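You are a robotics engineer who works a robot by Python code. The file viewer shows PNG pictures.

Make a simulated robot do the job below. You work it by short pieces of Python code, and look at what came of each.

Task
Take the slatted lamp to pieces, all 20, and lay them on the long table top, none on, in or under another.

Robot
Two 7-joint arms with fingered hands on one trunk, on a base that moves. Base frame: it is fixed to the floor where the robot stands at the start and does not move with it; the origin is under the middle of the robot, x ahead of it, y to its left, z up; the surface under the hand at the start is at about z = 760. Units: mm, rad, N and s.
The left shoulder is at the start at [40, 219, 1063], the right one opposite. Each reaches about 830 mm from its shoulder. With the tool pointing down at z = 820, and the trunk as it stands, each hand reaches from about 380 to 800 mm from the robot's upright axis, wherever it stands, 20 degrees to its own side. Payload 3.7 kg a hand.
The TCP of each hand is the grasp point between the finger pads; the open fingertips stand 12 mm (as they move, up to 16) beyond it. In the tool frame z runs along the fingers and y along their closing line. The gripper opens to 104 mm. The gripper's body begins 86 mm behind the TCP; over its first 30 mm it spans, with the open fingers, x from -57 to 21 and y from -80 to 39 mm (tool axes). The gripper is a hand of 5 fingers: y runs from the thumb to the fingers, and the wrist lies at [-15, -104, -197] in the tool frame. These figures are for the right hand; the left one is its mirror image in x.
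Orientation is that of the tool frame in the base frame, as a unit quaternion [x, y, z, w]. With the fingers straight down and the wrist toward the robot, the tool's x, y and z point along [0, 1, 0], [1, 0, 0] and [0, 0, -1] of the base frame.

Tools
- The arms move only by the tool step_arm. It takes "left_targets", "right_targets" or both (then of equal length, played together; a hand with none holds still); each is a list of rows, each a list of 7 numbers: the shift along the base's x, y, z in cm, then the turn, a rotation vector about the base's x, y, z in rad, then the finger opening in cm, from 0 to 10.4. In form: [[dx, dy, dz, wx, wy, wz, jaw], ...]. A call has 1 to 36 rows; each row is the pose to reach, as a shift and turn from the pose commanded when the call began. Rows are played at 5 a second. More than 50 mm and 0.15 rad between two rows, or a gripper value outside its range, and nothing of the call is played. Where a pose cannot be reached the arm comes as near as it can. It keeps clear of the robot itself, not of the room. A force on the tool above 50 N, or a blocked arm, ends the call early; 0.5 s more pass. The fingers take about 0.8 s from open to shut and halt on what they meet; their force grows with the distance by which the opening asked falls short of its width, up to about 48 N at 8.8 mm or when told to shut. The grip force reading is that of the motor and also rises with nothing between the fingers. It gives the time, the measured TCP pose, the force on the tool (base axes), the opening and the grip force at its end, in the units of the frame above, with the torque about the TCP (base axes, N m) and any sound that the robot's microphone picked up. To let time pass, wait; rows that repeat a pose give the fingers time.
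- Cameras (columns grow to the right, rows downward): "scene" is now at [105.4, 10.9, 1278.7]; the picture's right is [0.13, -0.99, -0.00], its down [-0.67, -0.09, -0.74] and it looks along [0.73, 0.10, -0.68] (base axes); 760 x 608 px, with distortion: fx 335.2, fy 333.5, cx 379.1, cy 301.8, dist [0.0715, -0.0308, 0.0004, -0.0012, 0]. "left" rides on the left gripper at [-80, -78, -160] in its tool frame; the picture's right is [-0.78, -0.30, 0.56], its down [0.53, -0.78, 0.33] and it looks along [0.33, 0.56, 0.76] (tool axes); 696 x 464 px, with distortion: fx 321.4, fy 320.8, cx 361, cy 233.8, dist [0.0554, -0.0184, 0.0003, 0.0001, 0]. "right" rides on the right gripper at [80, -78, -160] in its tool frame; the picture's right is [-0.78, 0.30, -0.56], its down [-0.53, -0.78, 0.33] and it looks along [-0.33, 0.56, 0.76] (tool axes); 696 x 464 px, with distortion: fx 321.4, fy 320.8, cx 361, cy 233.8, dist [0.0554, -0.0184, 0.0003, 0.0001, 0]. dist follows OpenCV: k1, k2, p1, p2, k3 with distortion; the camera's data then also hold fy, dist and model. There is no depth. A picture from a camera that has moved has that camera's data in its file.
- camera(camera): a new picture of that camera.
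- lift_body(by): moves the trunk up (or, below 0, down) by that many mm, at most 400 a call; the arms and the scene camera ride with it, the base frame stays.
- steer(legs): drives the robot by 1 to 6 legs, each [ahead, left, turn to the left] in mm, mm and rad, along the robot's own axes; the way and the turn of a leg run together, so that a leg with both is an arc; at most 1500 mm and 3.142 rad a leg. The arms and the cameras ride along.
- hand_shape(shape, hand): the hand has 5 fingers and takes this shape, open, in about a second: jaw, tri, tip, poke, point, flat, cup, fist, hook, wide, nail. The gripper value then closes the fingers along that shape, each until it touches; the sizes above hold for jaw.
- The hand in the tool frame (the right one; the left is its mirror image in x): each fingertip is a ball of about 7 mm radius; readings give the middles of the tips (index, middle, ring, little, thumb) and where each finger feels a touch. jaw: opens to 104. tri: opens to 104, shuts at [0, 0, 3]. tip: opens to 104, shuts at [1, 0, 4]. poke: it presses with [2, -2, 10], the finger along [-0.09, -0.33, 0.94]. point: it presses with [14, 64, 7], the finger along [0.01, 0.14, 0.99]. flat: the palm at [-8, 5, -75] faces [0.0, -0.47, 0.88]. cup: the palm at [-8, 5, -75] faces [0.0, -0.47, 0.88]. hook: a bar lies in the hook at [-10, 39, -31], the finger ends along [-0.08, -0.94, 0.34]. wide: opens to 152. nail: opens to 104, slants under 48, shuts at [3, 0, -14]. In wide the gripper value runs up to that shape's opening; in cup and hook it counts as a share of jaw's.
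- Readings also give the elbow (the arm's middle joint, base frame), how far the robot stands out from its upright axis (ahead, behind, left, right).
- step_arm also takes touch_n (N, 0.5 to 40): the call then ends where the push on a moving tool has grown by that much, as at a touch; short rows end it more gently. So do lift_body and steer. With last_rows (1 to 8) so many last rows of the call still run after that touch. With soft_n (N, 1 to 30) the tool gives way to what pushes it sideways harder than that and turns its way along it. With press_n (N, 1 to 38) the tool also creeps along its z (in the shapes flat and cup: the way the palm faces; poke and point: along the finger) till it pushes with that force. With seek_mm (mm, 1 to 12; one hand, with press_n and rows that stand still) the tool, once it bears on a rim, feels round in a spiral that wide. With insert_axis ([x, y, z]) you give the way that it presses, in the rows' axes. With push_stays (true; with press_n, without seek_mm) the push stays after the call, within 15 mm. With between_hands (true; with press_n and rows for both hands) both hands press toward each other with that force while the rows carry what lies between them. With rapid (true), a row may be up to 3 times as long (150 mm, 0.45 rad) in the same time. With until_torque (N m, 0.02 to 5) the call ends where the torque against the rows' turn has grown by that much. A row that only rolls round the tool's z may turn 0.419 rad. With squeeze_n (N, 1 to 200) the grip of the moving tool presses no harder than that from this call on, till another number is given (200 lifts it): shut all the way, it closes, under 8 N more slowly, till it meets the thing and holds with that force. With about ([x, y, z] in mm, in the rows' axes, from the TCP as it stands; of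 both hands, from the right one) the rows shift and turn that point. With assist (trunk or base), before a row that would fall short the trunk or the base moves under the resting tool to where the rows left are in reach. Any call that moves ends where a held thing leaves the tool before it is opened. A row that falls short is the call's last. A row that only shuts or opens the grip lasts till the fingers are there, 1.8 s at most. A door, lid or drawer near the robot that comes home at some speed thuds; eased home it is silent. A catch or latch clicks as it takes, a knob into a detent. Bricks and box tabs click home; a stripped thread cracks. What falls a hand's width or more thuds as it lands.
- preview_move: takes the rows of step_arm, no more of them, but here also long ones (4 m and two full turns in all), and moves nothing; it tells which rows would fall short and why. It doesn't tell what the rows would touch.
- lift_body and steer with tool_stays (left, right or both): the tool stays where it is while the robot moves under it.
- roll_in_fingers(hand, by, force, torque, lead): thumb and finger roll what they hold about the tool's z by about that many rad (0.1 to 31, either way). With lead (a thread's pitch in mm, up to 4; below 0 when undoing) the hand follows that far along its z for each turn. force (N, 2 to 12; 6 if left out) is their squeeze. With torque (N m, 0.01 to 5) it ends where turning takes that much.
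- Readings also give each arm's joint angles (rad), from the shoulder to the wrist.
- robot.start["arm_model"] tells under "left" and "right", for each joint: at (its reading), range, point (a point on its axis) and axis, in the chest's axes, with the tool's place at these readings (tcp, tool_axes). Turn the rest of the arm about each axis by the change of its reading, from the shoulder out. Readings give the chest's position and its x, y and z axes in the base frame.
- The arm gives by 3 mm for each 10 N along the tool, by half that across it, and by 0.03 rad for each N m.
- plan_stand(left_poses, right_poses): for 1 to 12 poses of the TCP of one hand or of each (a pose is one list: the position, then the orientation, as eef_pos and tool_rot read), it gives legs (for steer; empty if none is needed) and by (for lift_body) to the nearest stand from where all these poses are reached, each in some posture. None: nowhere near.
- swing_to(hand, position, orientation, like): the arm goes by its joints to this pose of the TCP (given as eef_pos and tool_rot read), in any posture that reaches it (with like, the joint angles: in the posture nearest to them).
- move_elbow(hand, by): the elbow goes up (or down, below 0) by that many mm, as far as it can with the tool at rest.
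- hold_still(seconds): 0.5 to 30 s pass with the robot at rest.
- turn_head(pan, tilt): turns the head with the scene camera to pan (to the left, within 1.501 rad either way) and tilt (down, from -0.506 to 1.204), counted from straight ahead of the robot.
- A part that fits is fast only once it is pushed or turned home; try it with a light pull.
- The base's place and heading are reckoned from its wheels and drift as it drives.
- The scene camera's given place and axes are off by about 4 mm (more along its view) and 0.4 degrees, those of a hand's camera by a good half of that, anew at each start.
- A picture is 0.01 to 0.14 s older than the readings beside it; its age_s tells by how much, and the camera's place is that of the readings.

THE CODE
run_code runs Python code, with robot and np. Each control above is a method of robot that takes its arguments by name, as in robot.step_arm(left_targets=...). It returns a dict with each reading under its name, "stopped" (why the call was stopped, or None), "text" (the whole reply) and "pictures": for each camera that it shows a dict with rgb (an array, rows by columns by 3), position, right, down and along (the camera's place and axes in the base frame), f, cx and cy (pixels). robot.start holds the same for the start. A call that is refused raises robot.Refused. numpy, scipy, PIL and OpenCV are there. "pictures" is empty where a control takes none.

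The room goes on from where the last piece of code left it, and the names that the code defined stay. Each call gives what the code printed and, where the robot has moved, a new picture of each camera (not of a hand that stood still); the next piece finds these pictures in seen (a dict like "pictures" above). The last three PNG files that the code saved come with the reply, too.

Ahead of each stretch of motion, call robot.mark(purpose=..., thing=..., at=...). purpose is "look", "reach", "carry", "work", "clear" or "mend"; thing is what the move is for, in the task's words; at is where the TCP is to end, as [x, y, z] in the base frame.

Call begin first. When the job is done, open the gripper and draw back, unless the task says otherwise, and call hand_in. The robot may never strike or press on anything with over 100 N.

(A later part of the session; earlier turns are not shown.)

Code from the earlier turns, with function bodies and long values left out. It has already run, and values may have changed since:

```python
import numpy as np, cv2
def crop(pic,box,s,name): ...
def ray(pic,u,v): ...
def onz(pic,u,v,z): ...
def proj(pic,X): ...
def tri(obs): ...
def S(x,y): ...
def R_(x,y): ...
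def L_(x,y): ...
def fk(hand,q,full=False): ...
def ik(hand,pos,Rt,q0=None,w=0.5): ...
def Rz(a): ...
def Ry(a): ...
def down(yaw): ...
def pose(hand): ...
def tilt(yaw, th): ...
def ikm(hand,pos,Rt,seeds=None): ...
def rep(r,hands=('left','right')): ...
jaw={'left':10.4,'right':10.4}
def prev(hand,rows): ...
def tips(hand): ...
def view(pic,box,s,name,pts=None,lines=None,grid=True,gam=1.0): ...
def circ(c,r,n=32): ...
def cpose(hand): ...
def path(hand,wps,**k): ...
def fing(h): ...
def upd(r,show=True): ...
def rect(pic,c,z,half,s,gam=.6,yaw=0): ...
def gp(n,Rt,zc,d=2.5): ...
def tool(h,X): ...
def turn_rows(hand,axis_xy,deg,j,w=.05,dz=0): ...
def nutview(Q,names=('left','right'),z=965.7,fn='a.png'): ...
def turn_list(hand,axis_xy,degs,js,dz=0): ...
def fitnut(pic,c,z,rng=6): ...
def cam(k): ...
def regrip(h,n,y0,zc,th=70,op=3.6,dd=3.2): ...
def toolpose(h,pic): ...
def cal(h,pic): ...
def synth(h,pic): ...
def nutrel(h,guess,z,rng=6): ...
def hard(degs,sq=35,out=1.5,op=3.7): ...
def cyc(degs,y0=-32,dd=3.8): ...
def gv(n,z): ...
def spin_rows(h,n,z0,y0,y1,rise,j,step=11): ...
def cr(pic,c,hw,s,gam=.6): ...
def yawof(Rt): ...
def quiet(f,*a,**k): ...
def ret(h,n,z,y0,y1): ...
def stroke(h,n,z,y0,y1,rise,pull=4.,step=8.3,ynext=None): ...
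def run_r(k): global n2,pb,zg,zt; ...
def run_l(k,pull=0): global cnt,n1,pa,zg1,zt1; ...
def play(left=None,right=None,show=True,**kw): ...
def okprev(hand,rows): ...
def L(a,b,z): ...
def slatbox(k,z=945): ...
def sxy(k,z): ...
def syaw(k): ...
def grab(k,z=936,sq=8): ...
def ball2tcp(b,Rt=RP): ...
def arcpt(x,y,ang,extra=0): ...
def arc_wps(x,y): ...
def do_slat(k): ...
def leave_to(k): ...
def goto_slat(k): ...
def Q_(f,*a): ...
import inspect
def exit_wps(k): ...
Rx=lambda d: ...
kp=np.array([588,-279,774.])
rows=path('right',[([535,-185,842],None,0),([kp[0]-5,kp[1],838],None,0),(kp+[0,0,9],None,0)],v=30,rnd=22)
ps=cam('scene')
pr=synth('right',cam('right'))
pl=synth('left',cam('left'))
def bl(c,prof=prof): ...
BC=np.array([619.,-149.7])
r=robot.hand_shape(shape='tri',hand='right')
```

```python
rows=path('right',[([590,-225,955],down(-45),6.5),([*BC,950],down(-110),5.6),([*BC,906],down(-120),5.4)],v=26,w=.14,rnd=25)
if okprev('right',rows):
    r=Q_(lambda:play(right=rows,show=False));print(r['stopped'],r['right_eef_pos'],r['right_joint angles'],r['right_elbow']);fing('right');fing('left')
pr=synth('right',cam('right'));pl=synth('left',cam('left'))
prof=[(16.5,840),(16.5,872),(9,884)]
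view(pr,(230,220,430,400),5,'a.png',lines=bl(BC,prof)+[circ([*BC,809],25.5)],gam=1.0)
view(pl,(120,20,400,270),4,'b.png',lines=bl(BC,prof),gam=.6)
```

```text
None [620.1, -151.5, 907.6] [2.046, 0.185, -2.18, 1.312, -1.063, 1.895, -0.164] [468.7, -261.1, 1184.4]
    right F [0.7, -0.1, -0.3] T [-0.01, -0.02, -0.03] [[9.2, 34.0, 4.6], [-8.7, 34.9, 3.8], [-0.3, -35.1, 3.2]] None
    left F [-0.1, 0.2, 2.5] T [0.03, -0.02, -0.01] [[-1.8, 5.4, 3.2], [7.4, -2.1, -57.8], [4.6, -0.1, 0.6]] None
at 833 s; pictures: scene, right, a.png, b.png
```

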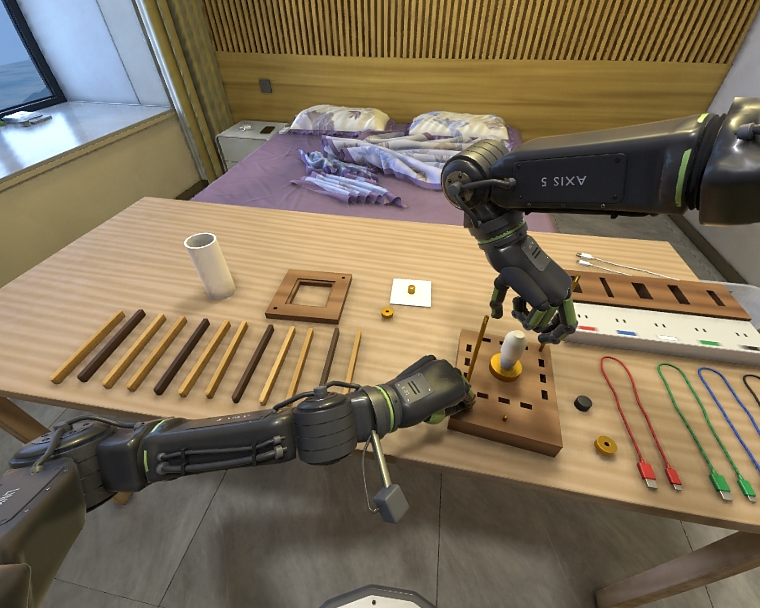

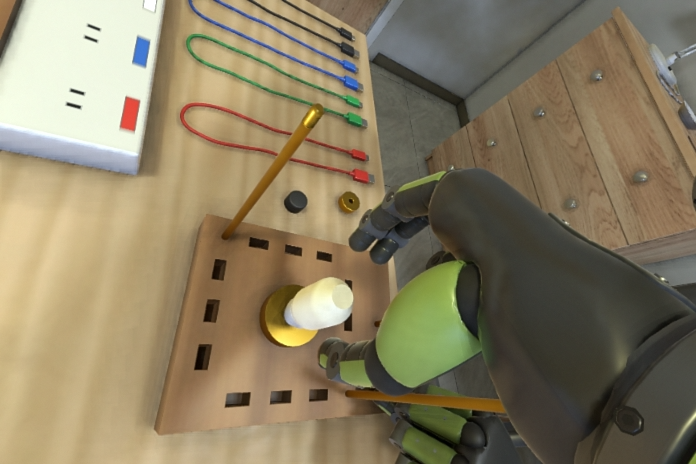

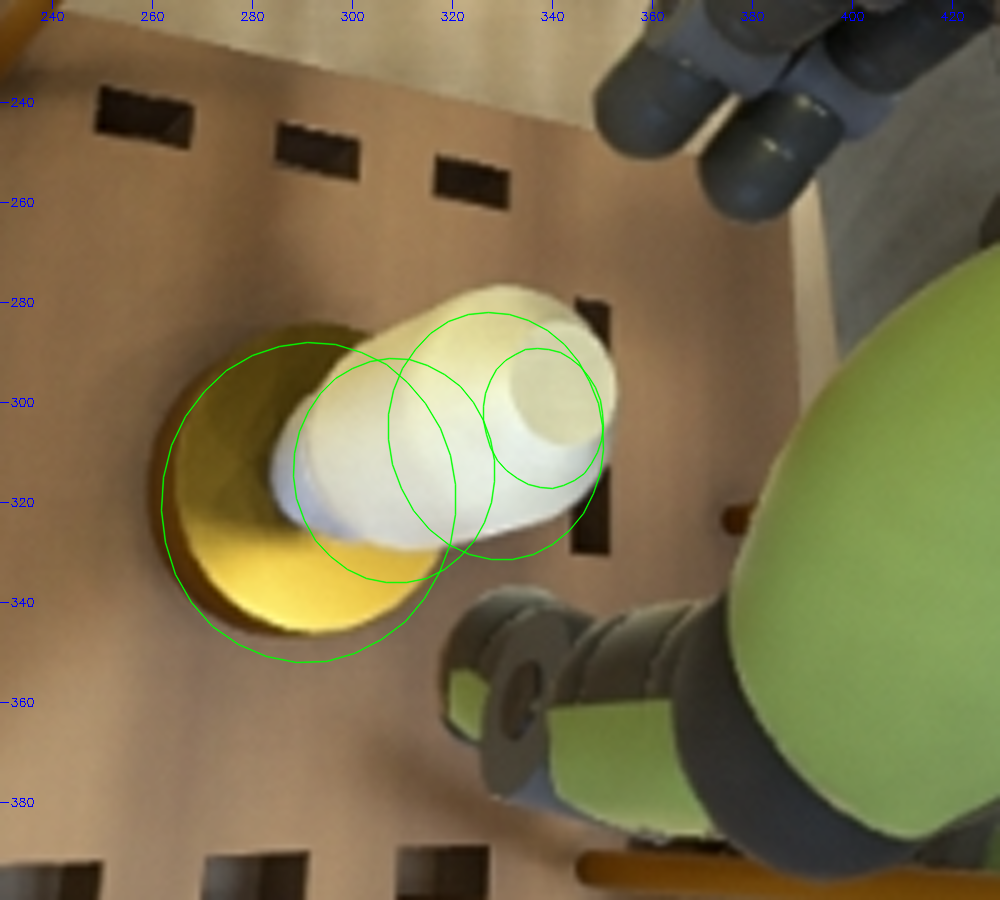

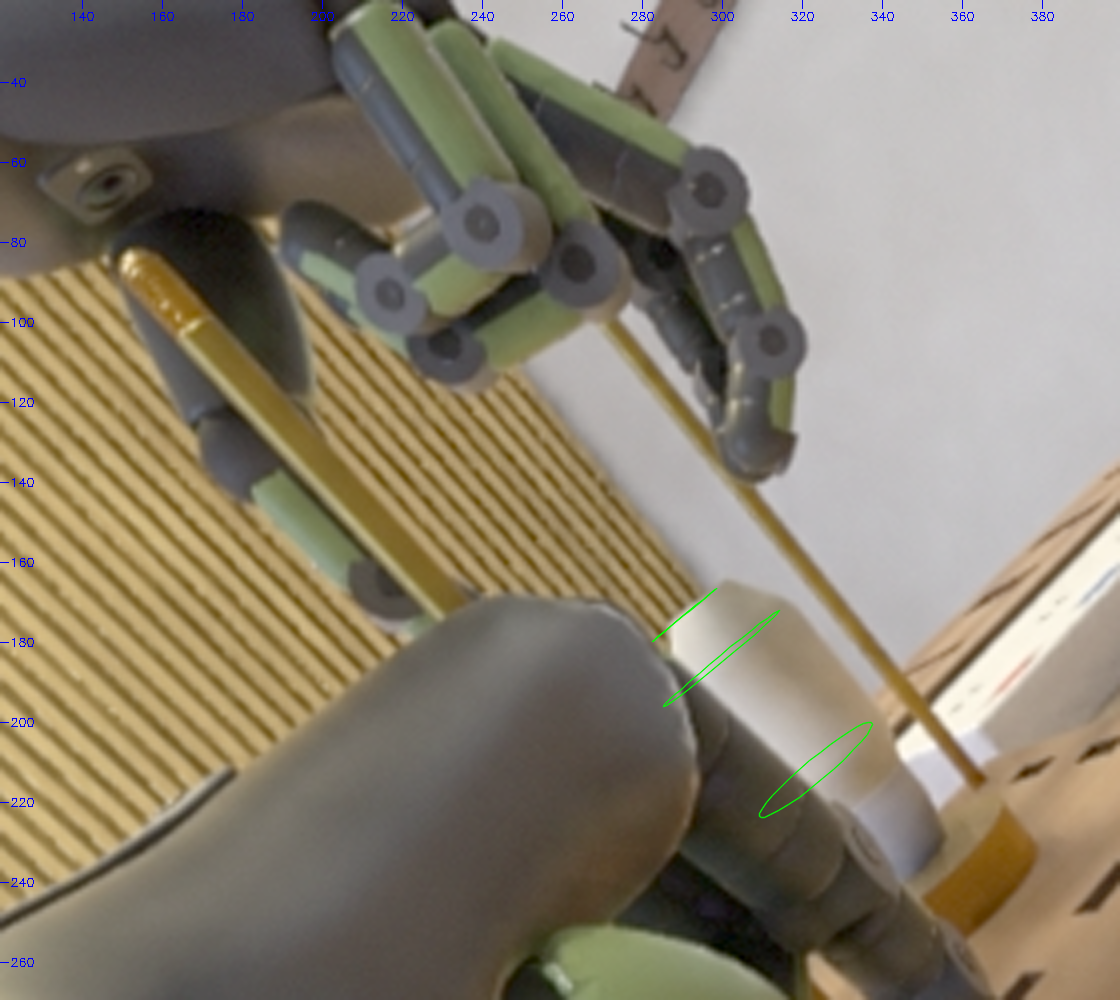

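```python
c1=onz(pr,341.3,296,884);c2=onz(pr,292.5,315.3,809);print(c1,c2)
BC=(c1[:2]+c2[:2])/2
rows=path('right',[([*BC,890],None,5.2),([*BC,868],None,4.6)],v=13,rnd=5)
n=len(rows);lrows=[[0,0,-.25*(i+1)/n,0,0,0,0] for i in range(n)]
r=Q_(lambda:play(right=rows,left=lrows,show=False));print(r['stopped'],r['right_eef_pos']);fing('right');fing('left')
if not r['stopped'] and np.linalg.norm(r['right_contact_force'])<2.5:
    e=np.clip(np.array([*BC,868])-pose('right')[0],-2.5,2.5)*.05
    r=Q_(lambda:play(right=[[*e,0,0,0,0.]]*2,squeeze_n=12,show=False));print(r['right_eef_pos'],r['right_finger_gap'],r['right_finger_force'],r['right_fingertips']);fing('right');fing('left')
pr=synth('right',cam('right'));pl=synth('left',cam('left'))
view(pr,(250,200,450,380),5,'a.png',lines=bl(BC,prof)+[circ([*BC,809],25.5)],gam=1.0)
view(pl,(100,20,400,270),4,'b.png',gam=.6)
```

```text
[ 616.21 -154.02  884.  ] [ 619.02 -152.42  809.  ]

None [619.0, -154.7, 868.6]
    right F [0.4, 0.3, -0.1] T [0.03, -0.03, -0.01] [[9.3, 29.7, 4.4], [-8.2, 29.8, 4.1], [-0.4, -30.9, 3.7]] None
    left F [-1.7, -0.1, 5.2] T [0.03, -0.01, 0.01] [[-1.8, 5.4, 3.2], [7.4, -2.1, -57.8], [5.7, 0.4, 0.0]] None

[617.3, -153.5, 869.0] 26.8 0.6 [[9.6, 18.6, 4.3], [-9.4, 18.5, 4.5], [-25.5, -6.5, -55.1], [-35.9, -7.7, -60.5], [-0.3, -23.4, 3.1]]
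    right F [-1.3, -1.3, 0.6] T [-0.02, 0.0, 0.0] [[9.6, 18.6, 4.3], [-9.4, 18.5, 4.5], [-0.3, -23.4, 3.1]] [[6.1, 12.7, 4.1], [-6.2, 13.7, 3.8], None, None, [0.9, -15.8, 2.6]]
    left F [-1.8, 0.3, 3.6] T [0.0, -0.02, 0.03] [[-1.8, 5.4, 3.2], [7.4, -2.1, -57.8], [5.7, 0.4, 0.0]] None
at 835 s; pictures: scene, right, a.png, b.png
```

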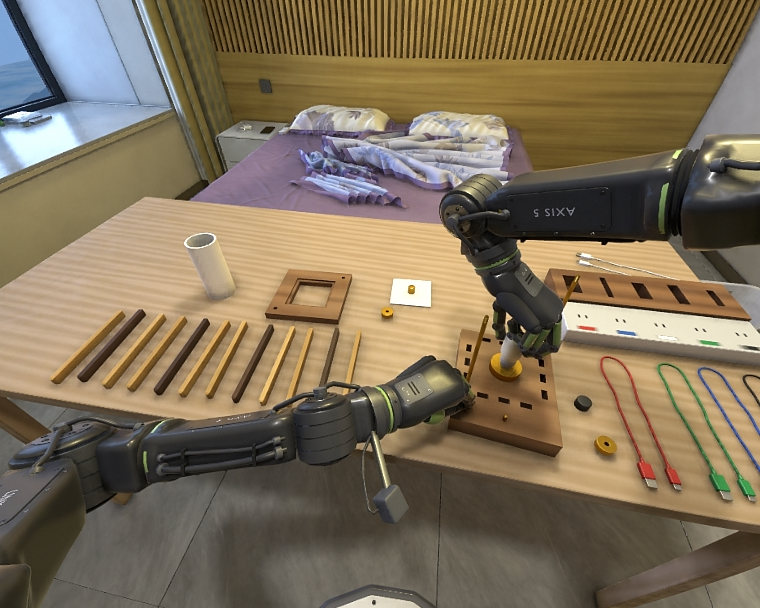

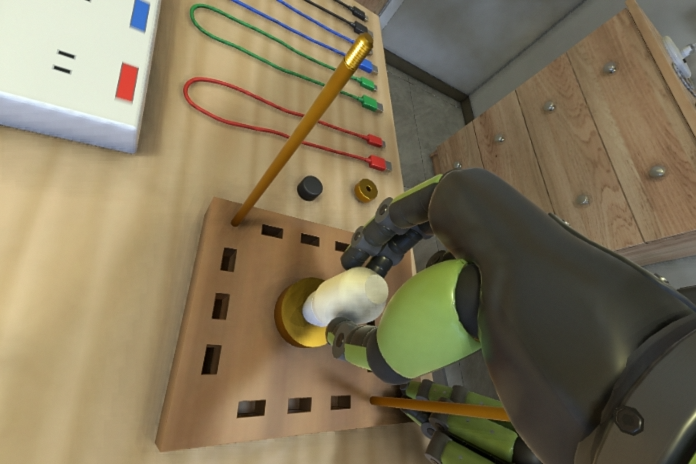

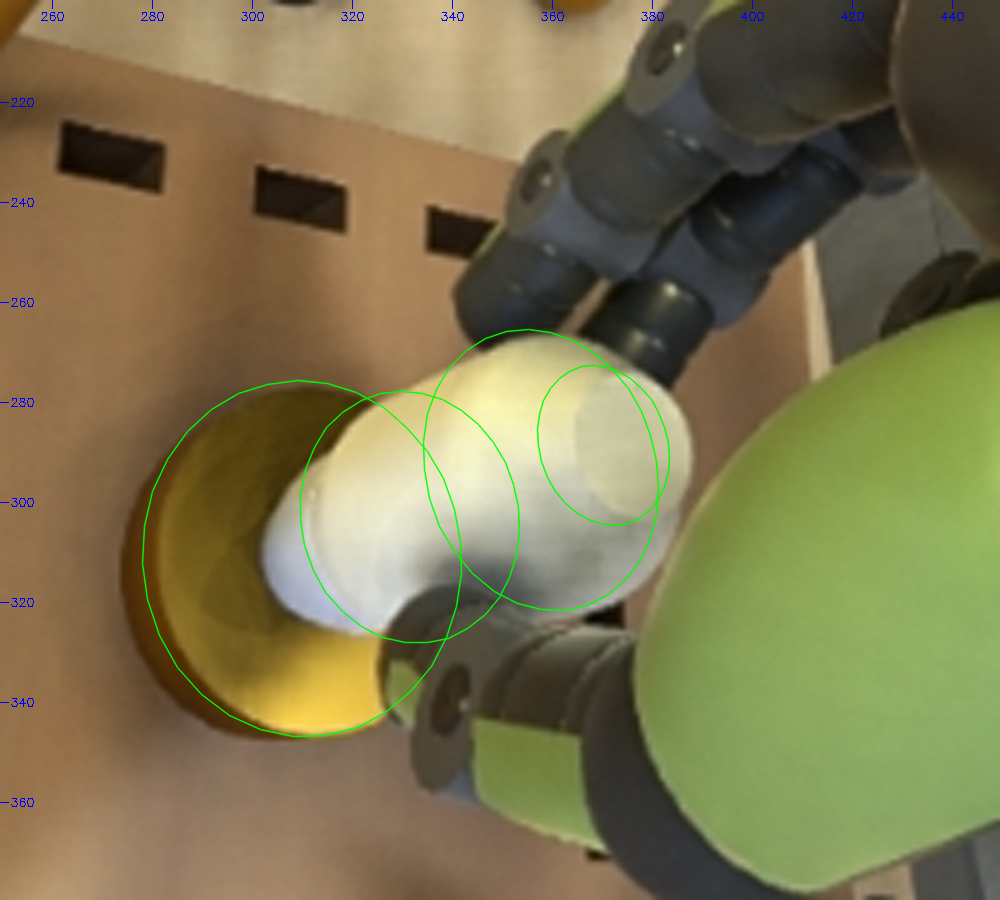

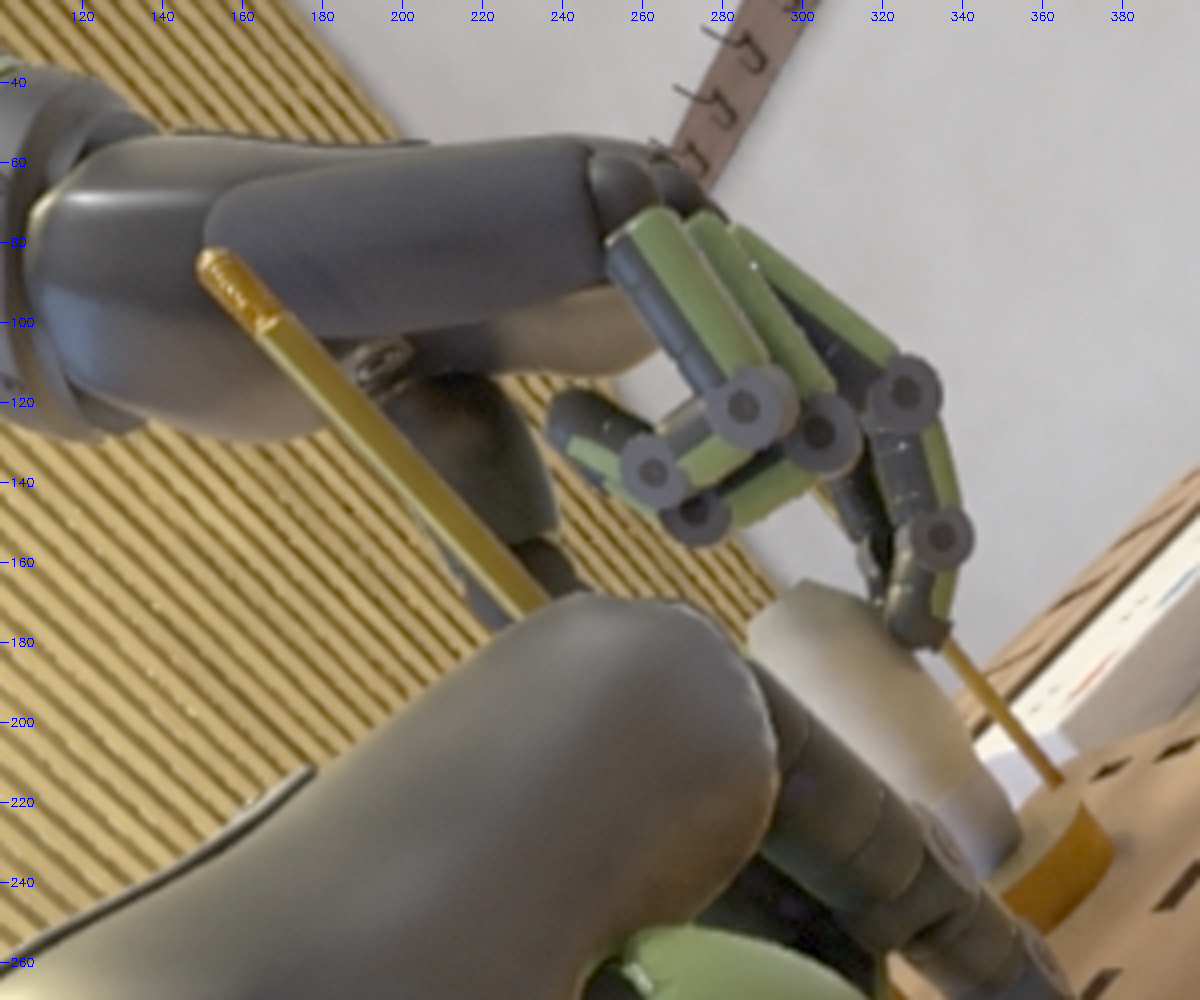

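```python
robot.mark(purpose='work',thing='bulb of the lamp',at=[*BC,869])
p,Rt=cpose('right');ax=(p+Rt@[0,-1.4,0])[:2];print(p,ax)
r=Q_(lambda:play(left=[[0,0,-.1,0,0,0,0],[0,0,-.22,0,0,0,0]],right=[[0,0,0,0,0,0,0]]*2,squeeze_n=14,show=False));fing('left');print(r['right_finger_force'])
degs=[2,5,9,14,20,26,32,38,42,44]
rows=turn_list('right',ax,degs,[0]*len(degs),dz=2.5)
r=Q_(lambda:play(right=rows,until_torque=.4,show=False));print(r['stopped'],r['right_eef_pos'],r['right_finger_gap'],r['right_finger_force'],r['text'][-60:]);fing('right');fing('left')
pr=synth('right',cam('right'));pl=synth('left',cam('left'))
view(pr,(250,200,450,380),5,'a.png',gam=1.3)
view(pl,(100,20,400,270),4,'b.png',gam=.6)
```

```text
[ 616.92 -152.48  867.7 ] [ 617.62 -151.27]

    left F [-2.2, 1.9, 7.0] T [-0.01, -0.03, 0.02] [[-1.8, 5.7, 5.3], [7.4, -2.1, -57.8], [4.4, 0.7, 0.2]] None
10.0

None [620.0, -152.6, 869.3] 21.5 13.6 0007], [0.0013, 0.0007, 1.0]]
head pan, tilt: [0.129, 0.744]
    right F [3.8, 2.4, -0.7] T [0.02, 0.0, 0.0] [[9.3, 15.4, 4.7], [-9.2, 18.0, 3.9], [1.3, -20.5, 3.3]] [[6.1, 11.9, 3.6], [-7.9, 14.2, 4.6], None, None, [-0.1, -16.3, 2.9]]
    left F [-2.4, 0.3, 6.1] T [0.01, 0.01, 0.03] [[-3.3, 5.3, 5.2], [7.4, -2.1, -57.8], [4.4, 0.7, 0.2]] None
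at 838 s; pictures: scene, right, a.png, b.png
```

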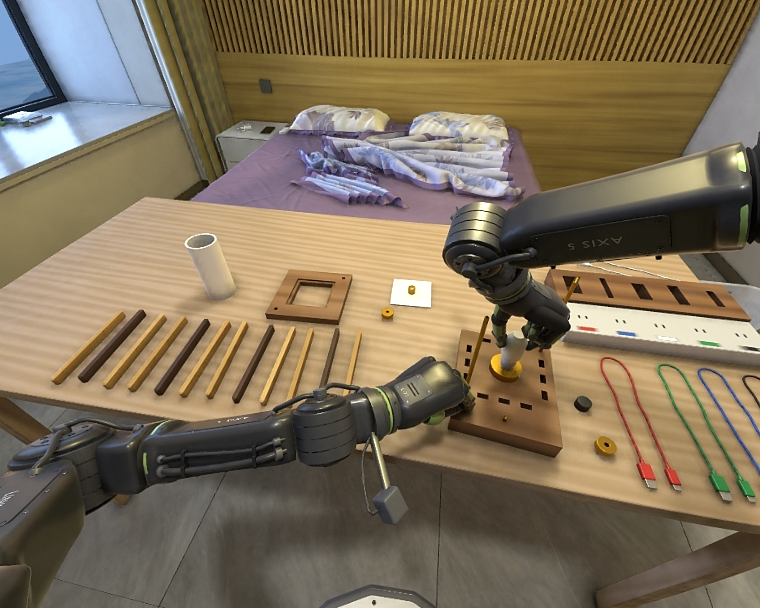

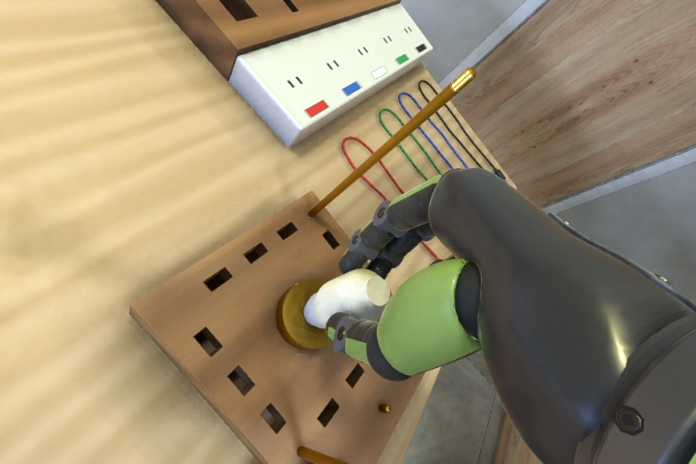

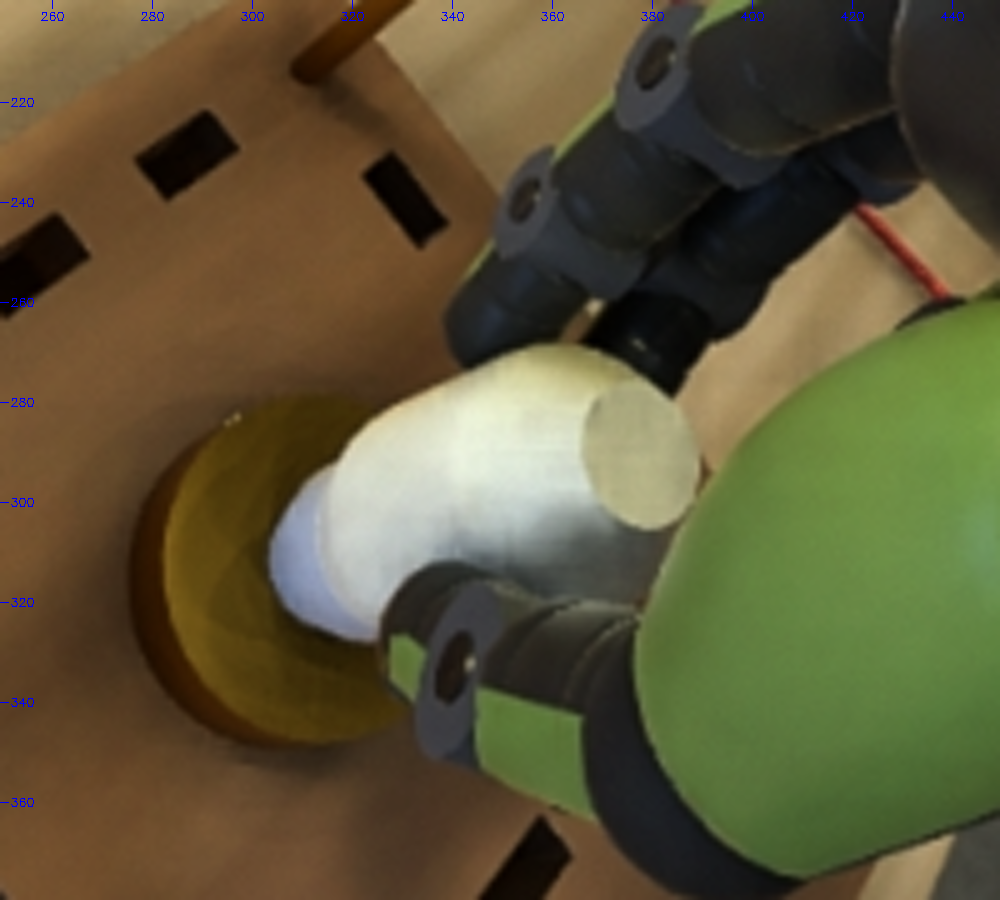

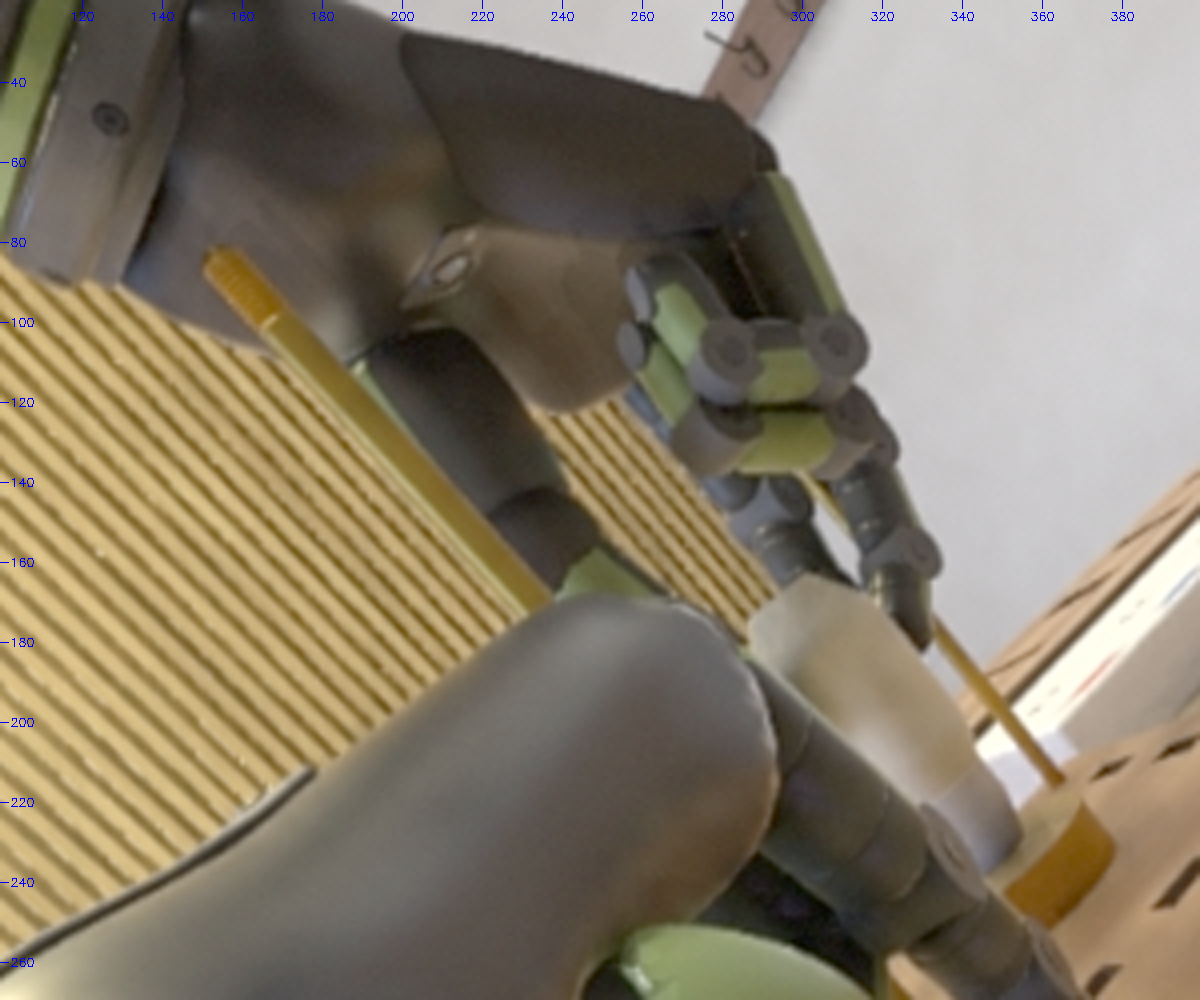

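```python
AX=np.array([619.6,-150.9]);BZ=868.
def bv(y,z): return np.array([*AX,z])+down(y)@[0,1.2,0]
def yaw_now(h='right'):
    Rt=cpose(h)[1];return np.degrees(np.arctan2(Rt[1,1],Rt[0,1]))
def bspin(y1,z0,z1,j,step=12):
    p,Rt=cpose('right');y0=yaw_now();m=int(np.ceil(abs(y1-y0)/step))+2
    wt=np.ones(m);wt[[0,-1]]=.33;wt[[1,-2]]=.67;s=np.cumsum(wt)/wt.sum();rows=[]
    off=p-bv(y0,z0)
    for t in s:
        y=y0+(y1-y0)*t;q=bv(y,z0+(z1-z0)*t)+off*max(0,1-4*t)
        rows.append([float(x) for x in[*((q-p)/10),0,0,np.radians(y-y0),j]])
    return rows
rows=bspin(40,BZ+.3,BZ+1.3,0.,8.3)
for i in range(3): rows[-3+i][2]+=.3*(i+1)/3
if okprev('right',rows):
    r=Q_(lambda:play(right=rows,until_torque=.3,squeeze_n=8,show=False));print(r['stopped'],r['right_eef_pos'],cpose('right')[0],r['right_finger_gap'],r['right_finger_force'],r['right_joint angles'],r['text'][-60:]);fing('right');fing('left')
pr=synth('right',cam('right'));pl=synth('left',cam('left'))
view(pr,(250,200,450,380),5,'a.png',gam=1.3)
view(pl,(270,140,400,270),8,'b.png',gam=.6)
```

```text
None [617.5, -149.1, 870.8] [ 620.52 -150.13  872.3 ] 23.4 7.9 [2.08, 0.881, -2.162, 1.991, -1.62, 0.674, -2.697] 0001], [0.0001, 0.0001, 1.0]]
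head pan, tilt: [0.129, 0.744]
    right F [-6.7, 4.0, -3.4] T [0.06, 0.01, -0.01] [[8.3, 15.9, 4.3], [-9.2, 18.0, 3.9], [0.8, -22.3, 3.2]] [[6.0, 10.6, 3.7], [-8.2, 13.6, 3.6], None, None, [-0.4, -16.5, 3.2]]
    left F [-1.6, 1.0, 6.4] T [-0.01, 0.0, -0.01] [[-3.0, 5.1, 3.9], [8.3, -2.5, -59.2], [5.4, 0.9, -0.3]] None
at 842 s; pictures: scene, right, a.png, b.png
```

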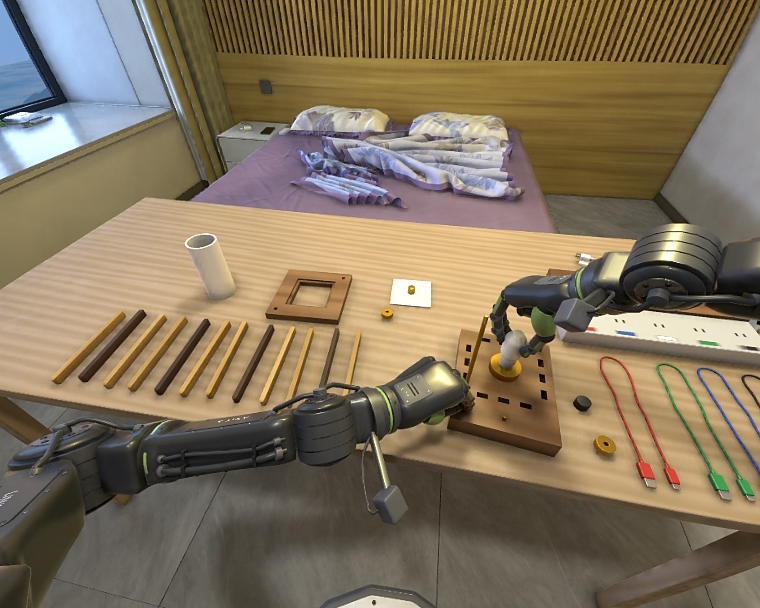

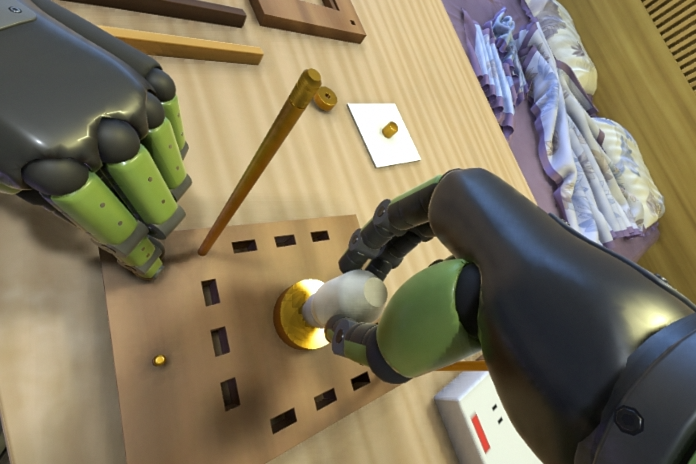

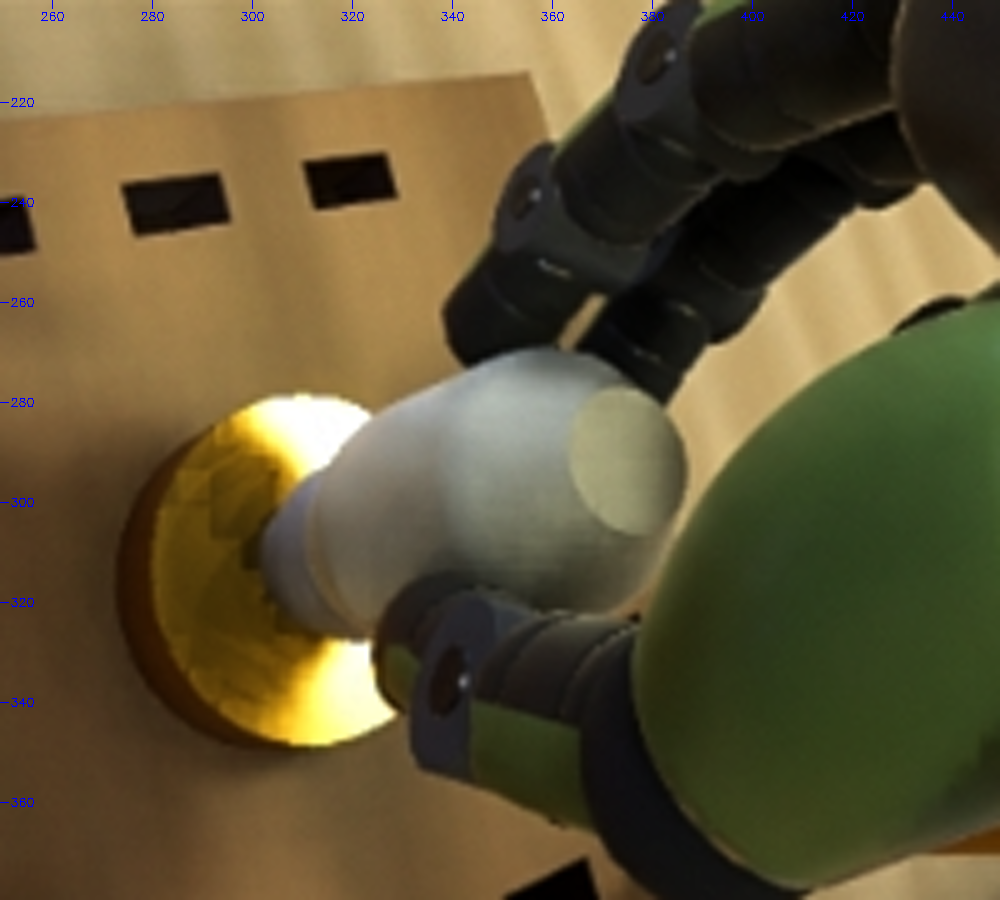

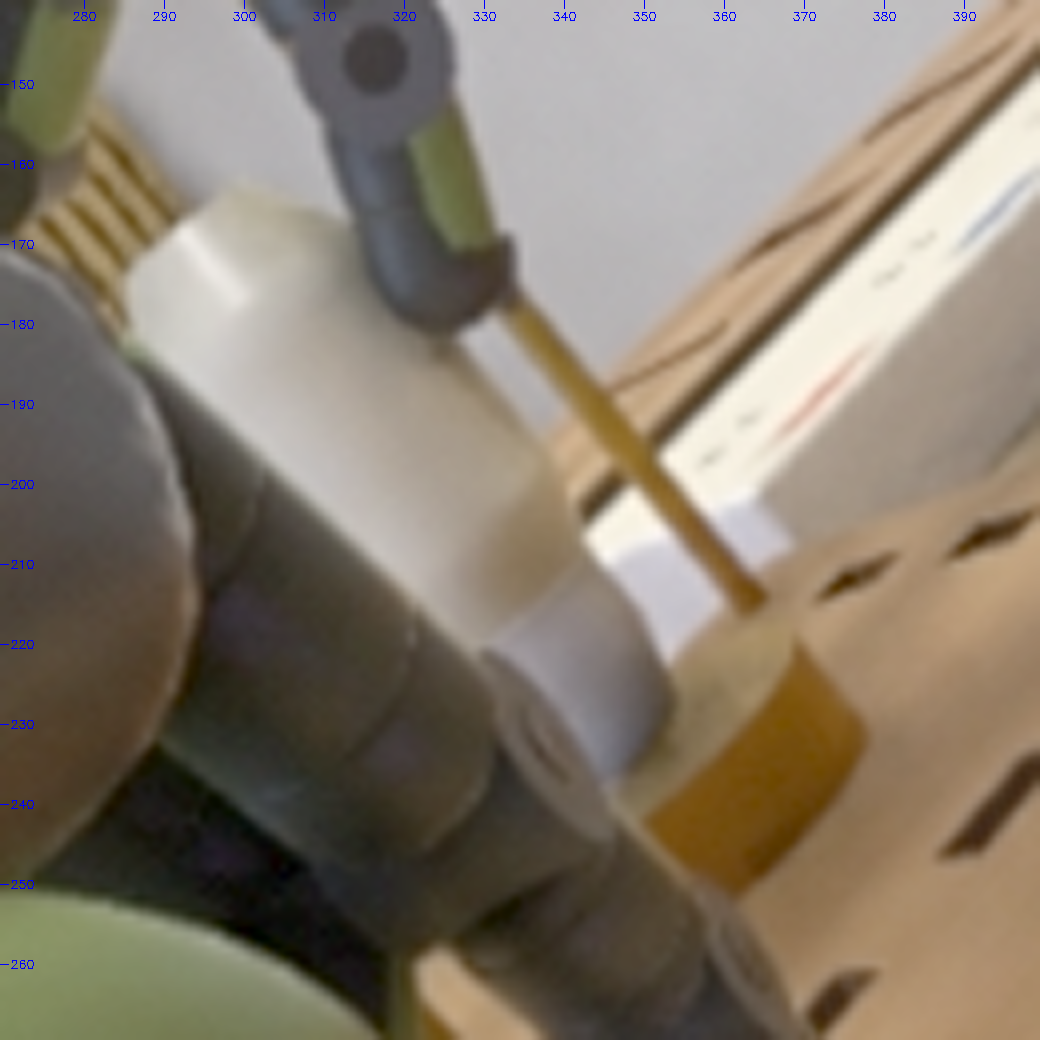

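```python
YS=[-130,-76,-20,40];AXX=[618.3,620,618.5,616.5];AXY=[-152.3,-150.8,-149.9,-149.3]
def bv(y,z): return np.array([np.interp(y,YS,AXX),np.interp(y,YS,AXY),z])+down(y)@[0,1.2,0]
brise=1.25
def bcycle(y0=-122,y1=42):
    global brise
    z=BZ-1+brise
    zc=cpose('right')[0][2]
    rows=bspin(y0,zc,z,5.8,8.3)
    for i,rw in enumerate(rows): rw[2]+=.4*np.sin(np.pi*(i+1)/len(rows))
    rows[-1][6]=4.6;rows[-2][6]=5.0;rows[-3][6]=5.4
    r=play(right=[[0,0,0,0,0,0,4.8]]+rows,show=False)
    if r['stopped']: print('return stopped',r['stopped']);return 'bad'
    e=np.clip(bv(y0,z)-pose('right')[0],-2.5,2.5)*.05
    r=play(right=[[*e,0,0,0,0.]]*2,squeeze_n=8,show=False)
    print(' grip',r['right_eef_pos'],r['right_finger_gap'],r['right_contact_force'])
    t=r.get('right_touch')
    if not(t and t[4] and (t[0] or t[1])) or np.hypot(*r['right_contact_force'][:2])>6: fing('right');return 'bad'
    d=2.82*(y1-y0)/360
    rows=bspin(y1,z,z+d,0.,8.3)
    for i in range(4): rows[-4+i][2]+=.4*(i+1)/4
    r=play(right=rows,until_torque=.3,show=False);brise+=d
    F=r['right_contact_force']
    print(' end',r['right_eef_pos'],'lag',round(r['right_eef_pos'][2]-(z+d+4),1),r['right_finger_gap'],F,r['right_wrist_torque'],r['stopped'],'L',r['left_contact_force'],[l for l in r['text'].split('\n') if 'heard' in l])
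    if r['stopped'] or np.hypot(*F[:2])>9: return 'bad'
    return 'free?' if F[2]>-1.6 else 'on'
for i in range(2):
    o=Q_(bcycle);print(o)
    if o!='on': break
pl=synth('left',cam('left'))
view(pl,(270,140,400,270),8,'b.png',gam=.6)
```

```text
grip [617.6, -153.4, 868.5] 23.6 [-0.5, 1.2, -1.0]
 end [616.1, -150.6, 871.4] lag -2.1 23.4 [-3.6, 1.0, -4.8] [0.0, 0.0, -0.03] None L [-1.9, 0.5, 4.9] []
on
 grip [618.6, -153.8, 870.6] 26.0 [0.7, -0.6, -0.4]
 end [617.1, -150.2, 872.1] lag -2.7 24.5 [-3.8, 1.0, -5.0] [0.03, -0.05, -0.02] None L [0.0, 1.2, 5.4] []
on
at 869 s; pictures: scene, b.png
```

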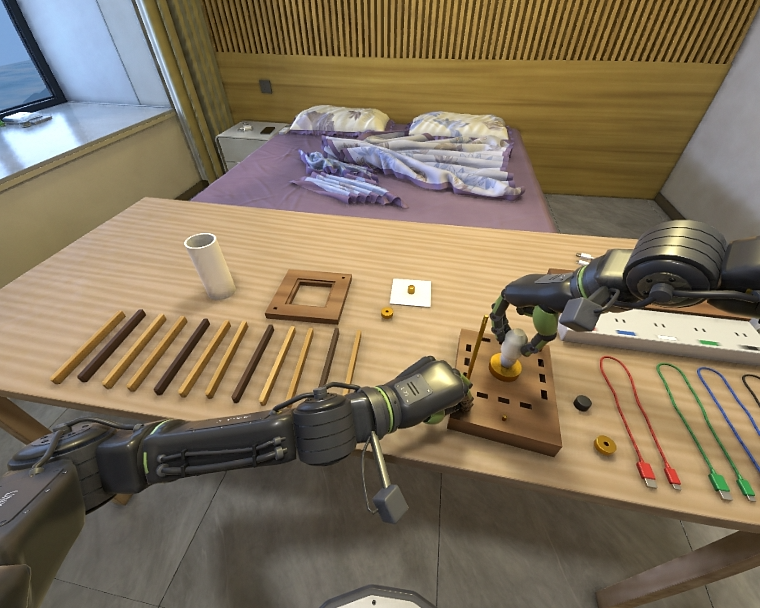

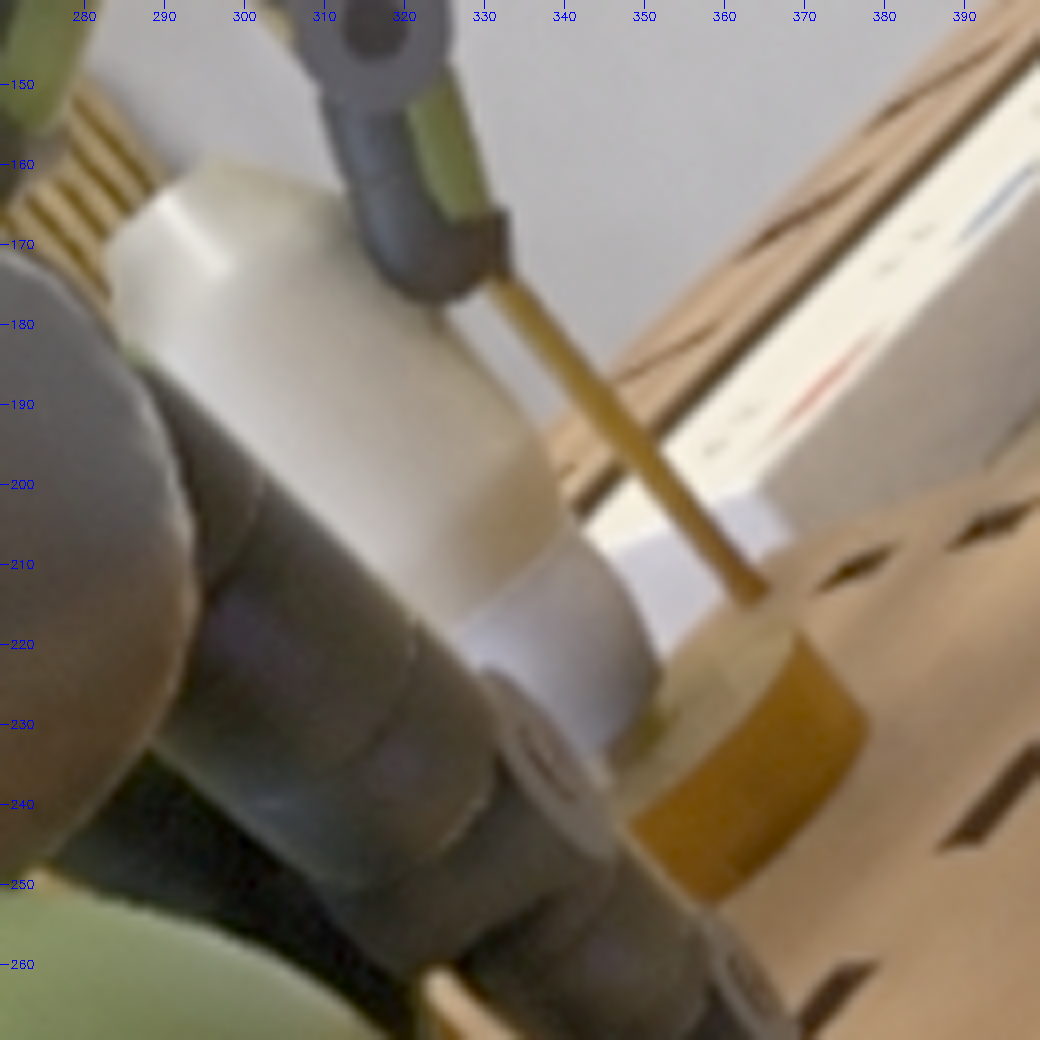

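```python
AXX[-1]=615.5
for i in range(3):
    o=Q_(bcycle);print(o)
    if o!='on': break
pl=synth('left',cam('left'))
view(pl,(270,140,400,270),8,'b.png',gam=.6)
```

```text
grip [618.2, -154.3, 871.0] 25.3 [0.1, 0.1, 0.0]
 end [615.6, -150.0, 873.5] lag -2.6 23.0 [-2.1, 1.7, -4.7] [-0.03, -0.03, -0.02] None L [0.6, 1.0, 5.1] []
on
 grip [618.3, -153.0, 872.3] 27.1 [0.3, -0.7, 0.6]
 end [616.0, -149.9, 876.1] lag -1.3 23.4 [-3.2, -0.2, -5.2] [0.03, -0.03, 0.0] None L [0.0, 1.2, 5.0] []
on
 grip [617.9, -154.8, 872.5] 22.9 [0.2, 0.0, 0.2]
 end [616.6, -150.2, 876.2] lag -2.5 22.9 [-1.4, 1.3, -6.8] [0.03, -0.02, 0.02] None L [-1.3, 1.6, 4.1] []
on
at 908 s; pictures: scene, right, b.png
```

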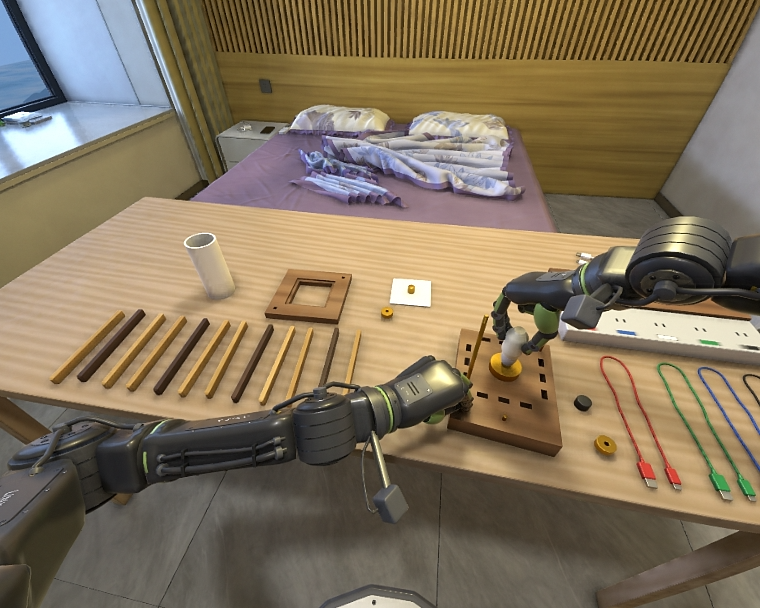

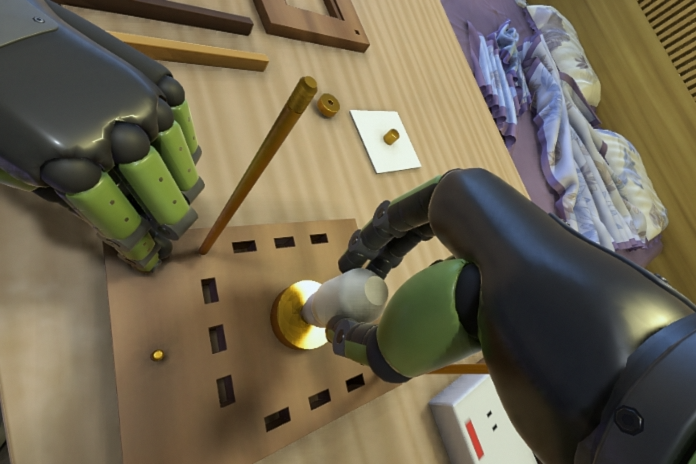

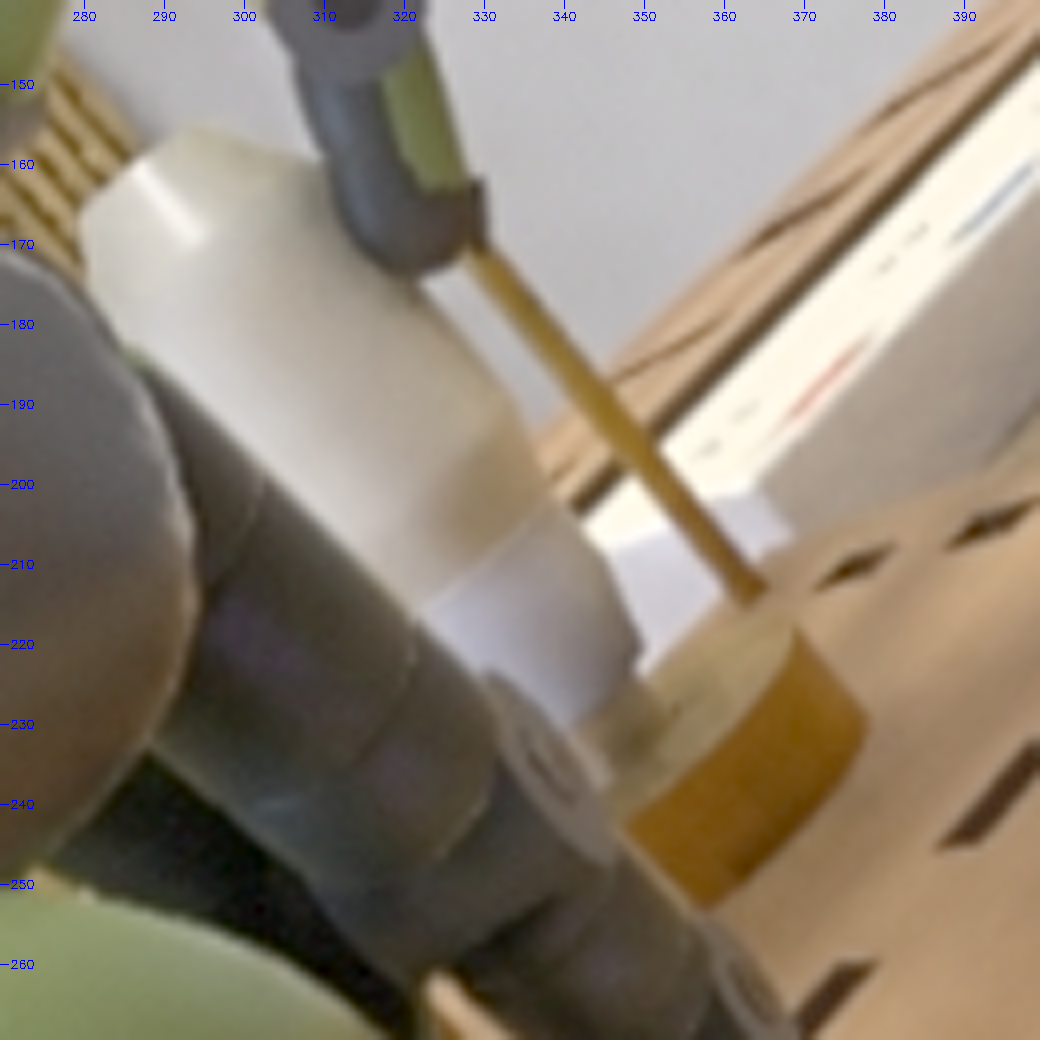

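```python
brise+=.5
src=inspect.getsource(bcycle).replace('.4*(i+1)/4','.32*(i+1)/4').replace('(z+d+4)','(z+d+3.2)');exec(src)
for i in range(3):
    o=Q_(bcycle);print(o)
    if o!='on': break
pl=synth('left',cam('left'))
view(pl,(270,140,400,270),8,'b.png',gam=.6)
```

```text
grip [618.7, -154.0, 874.6] 24.3 [-0.5, -0.6, -0.8]
 end [617.5, -149.7, 881.0] lag 1.3 24.1 [0.4, 0.5, 0.1] [0.03, -0.02, -0.01] None L [-0.4, 0.8, 5.8] []
free?
at 921 s; pictures: scene, right, b.png
```

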